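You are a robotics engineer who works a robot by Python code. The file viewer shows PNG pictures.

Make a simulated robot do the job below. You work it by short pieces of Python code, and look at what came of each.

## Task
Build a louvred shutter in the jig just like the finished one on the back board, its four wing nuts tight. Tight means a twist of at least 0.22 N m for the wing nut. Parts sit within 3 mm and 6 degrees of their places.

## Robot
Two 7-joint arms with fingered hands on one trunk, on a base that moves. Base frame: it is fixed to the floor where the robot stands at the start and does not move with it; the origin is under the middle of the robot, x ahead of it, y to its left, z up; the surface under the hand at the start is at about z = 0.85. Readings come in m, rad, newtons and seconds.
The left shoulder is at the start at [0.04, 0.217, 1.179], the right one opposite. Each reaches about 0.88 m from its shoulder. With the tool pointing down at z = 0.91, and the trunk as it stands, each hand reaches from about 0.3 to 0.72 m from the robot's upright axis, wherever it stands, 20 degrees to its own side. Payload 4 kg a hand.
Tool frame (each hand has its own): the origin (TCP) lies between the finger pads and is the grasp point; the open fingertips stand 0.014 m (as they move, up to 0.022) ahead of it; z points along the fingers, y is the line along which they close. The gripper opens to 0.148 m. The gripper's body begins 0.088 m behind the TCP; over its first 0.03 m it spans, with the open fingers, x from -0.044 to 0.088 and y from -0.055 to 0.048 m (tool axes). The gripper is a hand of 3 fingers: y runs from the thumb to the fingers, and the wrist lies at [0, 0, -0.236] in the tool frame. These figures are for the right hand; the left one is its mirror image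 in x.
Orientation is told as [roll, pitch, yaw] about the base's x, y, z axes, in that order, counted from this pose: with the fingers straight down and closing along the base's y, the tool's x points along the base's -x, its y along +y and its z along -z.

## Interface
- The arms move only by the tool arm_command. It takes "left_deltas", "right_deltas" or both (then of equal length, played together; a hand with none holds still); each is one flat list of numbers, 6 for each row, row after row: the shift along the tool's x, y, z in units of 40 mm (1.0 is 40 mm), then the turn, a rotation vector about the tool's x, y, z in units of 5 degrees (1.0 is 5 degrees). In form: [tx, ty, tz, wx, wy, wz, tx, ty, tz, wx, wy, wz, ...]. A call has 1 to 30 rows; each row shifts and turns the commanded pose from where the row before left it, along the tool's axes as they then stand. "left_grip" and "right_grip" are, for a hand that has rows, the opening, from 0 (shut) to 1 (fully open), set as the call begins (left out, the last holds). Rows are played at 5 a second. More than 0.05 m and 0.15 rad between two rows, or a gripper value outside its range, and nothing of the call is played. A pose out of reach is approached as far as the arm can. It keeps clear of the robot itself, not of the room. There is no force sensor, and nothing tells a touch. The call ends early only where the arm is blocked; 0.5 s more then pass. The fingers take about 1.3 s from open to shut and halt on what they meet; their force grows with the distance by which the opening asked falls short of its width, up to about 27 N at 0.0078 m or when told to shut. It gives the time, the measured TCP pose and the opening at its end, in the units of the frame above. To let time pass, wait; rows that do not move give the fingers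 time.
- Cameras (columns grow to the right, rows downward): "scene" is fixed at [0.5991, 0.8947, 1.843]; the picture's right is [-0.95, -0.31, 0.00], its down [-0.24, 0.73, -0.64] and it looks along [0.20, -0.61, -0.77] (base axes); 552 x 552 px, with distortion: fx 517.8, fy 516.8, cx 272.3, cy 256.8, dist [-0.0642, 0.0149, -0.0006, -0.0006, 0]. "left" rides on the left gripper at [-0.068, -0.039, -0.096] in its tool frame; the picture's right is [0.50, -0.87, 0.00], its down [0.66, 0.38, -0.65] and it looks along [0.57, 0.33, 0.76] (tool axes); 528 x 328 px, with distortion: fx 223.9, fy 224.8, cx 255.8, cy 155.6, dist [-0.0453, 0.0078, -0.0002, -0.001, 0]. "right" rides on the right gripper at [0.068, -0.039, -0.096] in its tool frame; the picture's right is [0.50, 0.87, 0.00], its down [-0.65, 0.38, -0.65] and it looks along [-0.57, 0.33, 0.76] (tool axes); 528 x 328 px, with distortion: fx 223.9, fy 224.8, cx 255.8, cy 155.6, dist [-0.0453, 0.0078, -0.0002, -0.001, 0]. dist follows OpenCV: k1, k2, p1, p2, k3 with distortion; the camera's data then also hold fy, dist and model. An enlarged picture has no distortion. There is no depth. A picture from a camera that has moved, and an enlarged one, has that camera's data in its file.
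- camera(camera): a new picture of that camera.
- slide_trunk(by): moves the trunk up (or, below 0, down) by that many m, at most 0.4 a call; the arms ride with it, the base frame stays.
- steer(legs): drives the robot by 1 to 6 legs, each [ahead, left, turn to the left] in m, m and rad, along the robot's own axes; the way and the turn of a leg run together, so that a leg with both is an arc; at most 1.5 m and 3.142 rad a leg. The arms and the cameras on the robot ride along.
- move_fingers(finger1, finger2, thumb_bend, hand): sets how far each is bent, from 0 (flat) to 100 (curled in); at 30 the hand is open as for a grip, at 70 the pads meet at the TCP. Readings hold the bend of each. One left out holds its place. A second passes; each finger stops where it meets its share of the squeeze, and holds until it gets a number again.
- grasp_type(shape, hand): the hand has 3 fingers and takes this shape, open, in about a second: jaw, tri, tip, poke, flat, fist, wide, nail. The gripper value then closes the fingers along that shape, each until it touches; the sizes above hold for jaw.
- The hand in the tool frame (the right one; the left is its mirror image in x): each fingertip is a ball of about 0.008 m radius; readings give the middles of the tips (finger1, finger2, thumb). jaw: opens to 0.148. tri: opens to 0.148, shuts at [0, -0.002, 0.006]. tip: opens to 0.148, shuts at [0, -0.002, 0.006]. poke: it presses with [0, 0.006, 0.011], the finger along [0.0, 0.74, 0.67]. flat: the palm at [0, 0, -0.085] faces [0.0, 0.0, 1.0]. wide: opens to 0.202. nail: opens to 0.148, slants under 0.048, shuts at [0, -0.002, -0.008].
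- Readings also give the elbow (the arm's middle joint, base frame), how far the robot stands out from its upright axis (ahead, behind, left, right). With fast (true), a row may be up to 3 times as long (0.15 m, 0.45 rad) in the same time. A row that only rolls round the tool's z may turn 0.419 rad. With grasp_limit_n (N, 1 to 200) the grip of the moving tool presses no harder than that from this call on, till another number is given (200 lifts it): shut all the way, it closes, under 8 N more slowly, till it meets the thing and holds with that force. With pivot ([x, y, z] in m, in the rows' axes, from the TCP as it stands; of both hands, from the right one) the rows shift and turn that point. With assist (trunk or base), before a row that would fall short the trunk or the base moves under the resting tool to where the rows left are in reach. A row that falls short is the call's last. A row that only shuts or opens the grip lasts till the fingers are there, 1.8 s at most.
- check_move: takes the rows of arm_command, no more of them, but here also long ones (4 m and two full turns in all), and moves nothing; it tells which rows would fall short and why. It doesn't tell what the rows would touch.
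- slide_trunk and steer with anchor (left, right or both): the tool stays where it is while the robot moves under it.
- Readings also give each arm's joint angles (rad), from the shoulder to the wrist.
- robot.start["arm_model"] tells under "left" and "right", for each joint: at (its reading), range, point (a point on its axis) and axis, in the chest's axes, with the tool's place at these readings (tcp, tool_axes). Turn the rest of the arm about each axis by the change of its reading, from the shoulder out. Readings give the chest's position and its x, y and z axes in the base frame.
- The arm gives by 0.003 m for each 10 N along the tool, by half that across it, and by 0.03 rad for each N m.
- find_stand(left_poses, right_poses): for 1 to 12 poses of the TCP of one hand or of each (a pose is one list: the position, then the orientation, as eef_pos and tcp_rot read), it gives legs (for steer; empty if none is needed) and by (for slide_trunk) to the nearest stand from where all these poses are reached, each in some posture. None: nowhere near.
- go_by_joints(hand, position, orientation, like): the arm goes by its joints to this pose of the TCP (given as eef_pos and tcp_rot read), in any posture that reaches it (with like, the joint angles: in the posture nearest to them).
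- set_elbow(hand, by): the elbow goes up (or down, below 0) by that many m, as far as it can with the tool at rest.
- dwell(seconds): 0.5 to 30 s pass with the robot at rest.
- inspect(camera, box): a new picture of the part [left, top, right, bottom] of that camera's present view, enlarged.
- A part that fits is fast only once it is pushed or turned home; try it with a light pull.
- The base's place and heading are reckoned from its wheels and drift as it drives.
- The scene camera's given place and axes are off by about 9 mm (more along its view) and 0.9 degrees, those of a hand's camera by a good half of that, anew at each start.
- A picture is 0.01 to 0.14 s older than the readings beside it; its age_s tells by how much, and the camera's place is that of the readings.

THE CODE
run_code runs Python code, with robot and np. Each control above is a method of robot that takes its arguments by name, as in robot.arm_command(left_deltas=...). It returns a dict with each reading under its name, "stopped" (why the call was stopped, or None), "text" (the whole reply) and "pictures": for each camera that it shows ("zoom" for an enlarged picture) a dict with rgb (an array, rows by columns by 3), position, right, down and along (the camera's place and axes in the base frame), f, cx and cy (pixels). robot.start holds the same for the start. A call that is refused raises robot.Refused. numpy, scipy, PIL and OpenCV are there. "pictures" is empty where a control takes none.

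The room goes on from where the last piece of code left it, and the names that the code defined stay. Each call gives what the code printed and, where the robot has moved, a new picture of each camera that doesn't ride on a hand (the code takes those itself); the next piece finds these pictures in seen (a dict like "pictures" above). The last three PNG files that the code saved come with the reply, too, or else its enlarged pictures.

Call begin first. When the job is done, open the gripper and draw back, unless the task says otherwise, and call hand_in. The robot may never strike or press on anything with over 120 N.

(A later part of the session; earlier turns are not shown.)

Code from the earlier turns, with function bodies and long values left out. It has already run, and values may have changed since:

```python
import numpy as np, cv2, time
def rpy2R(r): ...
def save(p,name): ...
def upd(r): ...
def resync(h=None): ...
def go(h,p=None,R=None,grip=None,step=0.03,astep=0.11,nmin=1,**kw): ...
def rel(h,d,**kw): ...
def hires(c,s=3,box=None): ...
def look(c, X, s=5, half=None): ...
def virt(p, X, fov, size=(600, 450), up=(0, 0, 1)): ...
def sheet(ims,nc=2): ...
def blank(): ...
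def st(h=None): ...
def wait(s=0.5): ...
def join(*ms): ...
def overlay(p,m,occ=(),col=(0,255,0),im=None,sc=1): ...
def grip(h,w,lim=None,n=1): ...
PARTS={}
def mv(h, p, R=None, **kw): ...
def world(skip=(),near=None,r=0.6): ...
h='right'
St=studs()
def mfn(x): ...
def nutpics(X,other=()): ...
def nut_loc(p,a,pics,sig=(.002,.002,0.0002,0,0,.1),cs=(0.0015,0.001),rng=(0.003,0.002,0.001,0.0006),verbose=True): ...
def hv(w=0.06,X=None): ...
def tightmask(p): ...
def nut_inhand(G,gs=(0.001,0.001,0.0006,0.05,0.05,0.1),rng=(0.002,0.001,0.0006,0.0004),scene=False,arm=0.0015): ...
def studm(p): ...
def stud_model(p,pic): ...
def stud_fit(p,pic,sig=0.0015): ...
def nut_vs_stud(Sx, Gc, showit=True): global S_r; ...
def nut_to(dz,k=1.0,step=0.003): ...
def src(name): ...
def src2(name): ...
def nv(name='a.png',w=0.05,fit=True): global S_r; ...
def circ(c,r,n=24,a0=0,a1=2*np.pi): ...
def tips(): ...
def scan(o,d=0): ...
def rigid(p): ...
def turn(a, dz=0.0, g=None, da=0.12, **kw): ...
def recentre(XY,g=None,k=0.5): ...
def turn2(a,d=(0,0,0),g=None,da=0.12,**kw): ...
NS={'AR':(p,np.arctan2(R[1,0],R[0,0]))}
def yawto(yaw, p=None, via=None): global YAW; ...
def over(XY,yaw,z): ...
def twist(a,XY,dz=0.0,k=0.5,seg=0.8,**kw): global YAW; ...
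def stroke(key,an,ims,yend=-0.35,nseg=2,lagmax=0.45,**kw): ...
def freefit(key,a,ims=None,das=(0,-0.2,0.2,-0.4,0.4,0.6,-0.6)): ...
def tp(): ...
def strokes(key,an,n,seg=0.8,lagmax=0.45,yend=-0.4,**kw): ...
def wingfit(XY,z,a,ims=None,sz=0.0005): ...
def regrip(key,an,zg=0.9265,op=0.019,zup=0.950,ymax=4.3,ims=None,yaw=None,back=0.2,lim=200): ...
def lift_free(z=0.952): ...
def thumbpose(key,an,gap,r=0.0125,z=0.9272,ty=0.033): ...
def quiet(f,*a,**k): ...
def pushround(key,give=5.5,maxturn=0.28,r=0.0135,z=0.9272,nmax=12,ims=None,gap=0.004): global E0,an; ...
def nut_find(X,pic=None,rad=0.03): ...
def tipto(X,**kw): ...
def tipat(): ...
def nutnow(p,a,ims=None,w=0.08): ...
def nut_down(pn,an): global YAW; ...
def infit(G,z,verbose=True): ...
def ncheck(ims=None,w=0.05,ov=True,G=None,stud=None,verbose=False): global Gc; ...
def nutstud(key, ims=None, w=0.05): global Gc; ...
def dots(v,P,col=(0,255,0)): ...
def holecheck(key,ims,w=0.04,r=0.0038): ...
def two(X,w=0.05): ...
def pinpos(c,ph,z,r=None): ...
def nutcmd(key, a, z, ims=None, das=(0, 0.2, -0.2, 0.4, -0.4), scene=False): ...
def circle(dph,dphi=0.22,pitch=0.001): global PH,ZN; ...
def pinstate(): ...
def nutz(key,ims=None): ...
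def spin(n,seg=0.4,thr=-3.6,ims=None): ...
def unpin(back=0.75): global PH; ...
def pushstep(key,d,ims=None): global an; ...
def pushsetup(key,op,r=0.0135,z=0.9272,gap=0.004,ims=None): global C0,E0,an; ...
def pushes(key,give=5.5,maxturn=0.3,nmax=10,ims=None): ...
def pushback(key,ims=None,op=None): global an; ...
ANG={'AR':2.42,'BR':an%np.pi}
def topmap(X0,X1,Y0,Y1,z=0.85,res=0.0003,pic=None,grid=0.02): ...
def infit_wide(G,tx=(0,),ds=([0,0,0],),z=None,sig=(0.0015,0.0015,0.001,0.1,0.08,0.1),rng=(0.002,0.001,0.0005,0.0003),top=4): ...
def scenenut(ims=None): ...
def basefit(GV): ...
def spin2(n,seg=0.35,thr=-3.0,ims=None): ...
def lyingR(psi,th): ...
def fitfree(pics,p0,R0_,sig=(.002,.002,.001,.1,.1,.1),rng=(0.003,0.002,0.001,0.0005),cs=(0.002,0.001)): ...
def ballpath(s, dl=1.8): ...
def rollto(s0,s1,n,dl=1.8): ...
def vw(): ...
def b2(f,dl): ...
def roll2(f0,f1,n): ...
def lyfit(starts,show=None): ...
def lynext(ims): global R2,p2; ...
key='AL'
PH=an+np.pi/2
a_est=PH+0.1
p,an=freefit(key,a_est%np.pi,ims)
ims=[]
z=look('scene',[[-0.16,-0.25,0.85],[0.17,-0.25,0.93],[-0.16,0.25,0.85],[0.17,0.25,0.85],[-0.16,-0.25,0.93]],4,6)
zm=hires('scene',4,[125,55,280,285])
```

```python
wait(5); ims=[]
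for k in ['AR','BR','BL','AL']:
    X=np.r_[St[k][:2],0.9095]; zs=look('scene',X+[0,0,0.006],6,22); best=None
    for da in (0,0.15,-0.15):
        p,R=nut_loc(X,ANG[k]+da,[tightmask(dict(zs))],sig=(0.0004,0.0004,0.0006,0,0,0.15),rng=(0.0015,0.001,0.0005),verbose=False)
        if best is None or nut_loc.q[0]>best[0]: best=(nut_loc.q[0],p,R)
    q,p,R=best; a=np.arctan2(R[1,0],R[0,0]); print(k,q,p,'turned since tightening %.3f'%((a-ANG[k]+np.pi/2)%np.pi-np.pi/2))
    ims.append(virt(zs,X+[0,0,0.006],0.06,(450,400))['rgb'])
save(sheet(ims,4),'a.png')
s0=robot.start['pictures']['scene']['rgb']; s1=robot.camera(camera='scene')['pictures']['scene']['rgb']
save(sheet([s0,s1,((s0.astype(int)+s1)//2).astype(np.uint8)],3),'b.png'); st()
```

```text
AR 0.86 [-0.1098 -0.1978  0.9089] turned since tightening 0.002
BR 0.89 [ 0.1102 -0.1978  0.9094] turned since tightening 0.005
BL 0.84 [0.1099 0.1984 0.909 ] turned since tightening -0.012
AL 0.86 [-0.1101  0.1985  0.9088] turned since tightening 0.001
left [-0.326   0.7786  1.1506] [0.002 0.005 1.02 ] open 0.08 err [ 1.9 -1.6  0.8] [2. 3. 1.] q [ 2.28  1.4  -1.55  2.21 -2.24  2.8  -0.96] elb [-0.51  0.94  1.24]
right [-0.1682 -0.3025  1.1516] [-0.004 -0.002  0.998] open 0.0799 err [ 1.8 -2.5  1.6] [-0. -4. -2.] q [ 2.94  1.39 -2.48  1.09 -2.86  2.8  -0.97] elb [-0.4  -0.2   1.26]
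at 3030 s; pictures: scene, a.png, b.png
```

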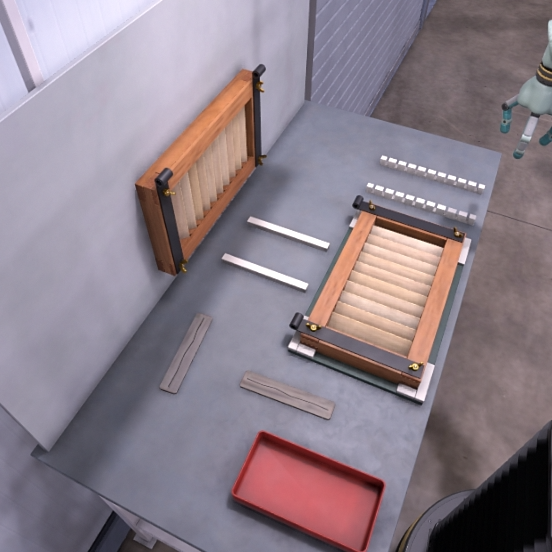

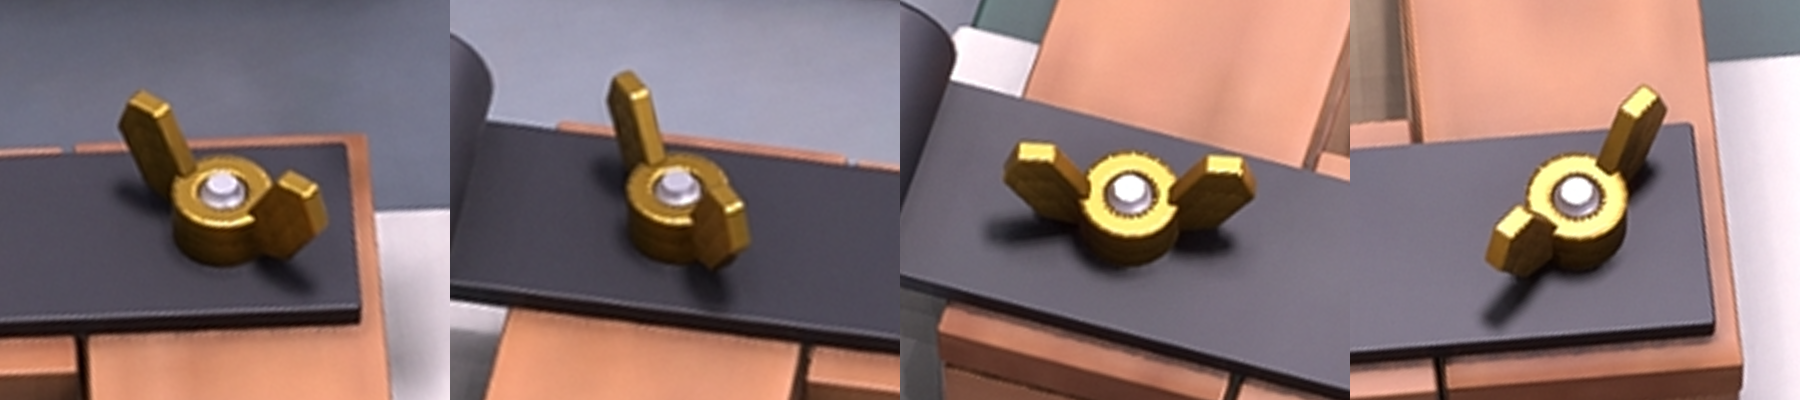

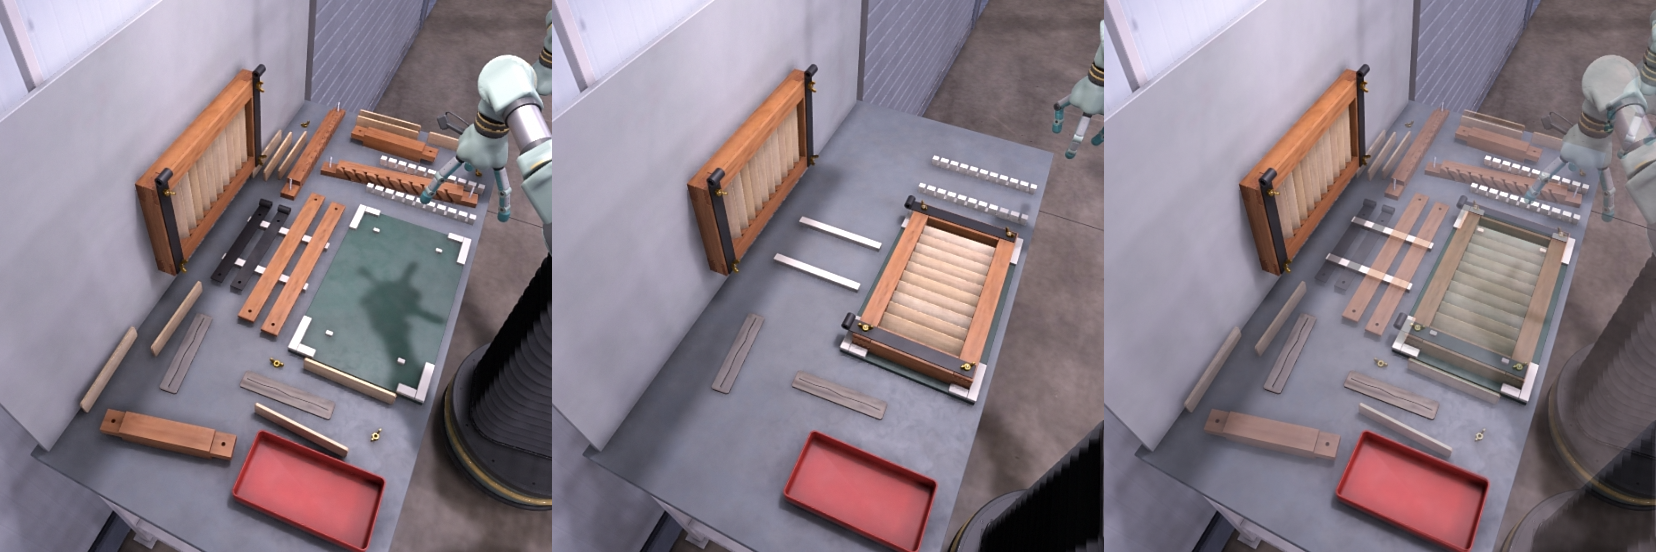

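```python
grip('right',0.148); resync('left'); grip('left',0.148); wait(1); st(); blank()
```

```text
left [-0.326   0.7786  1.1505] [0.002 0.005 1.02 ] open 0.1465 err [0. 0. 0.] [0. 0. 0.] q [ 2.28  1.4  -1.55  2.21 -2.24  2.8  -0.96] elb [-0.51  0.94  1.24]
right [-0.1682 -0.3025  1.1516] [-0.004 -0.002  0.998] open 0.1479 err [ 1.8 -2.5  1.6] [-0. -4. -2.] q [ 2.94  1.39 -2.48  1.09 -2.86  2.8  -0.97] elb [-0.4  -0.2   1.26]
at 3033 s; pictures: scene, z.png
```

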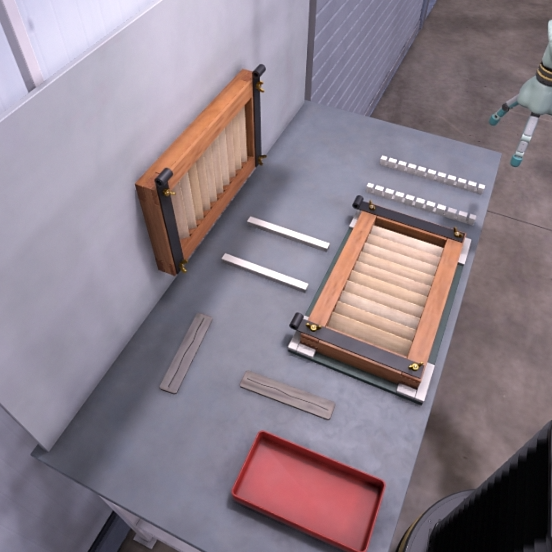

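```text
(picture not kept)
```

Request:
hand_in()

```text
Handed in.
```

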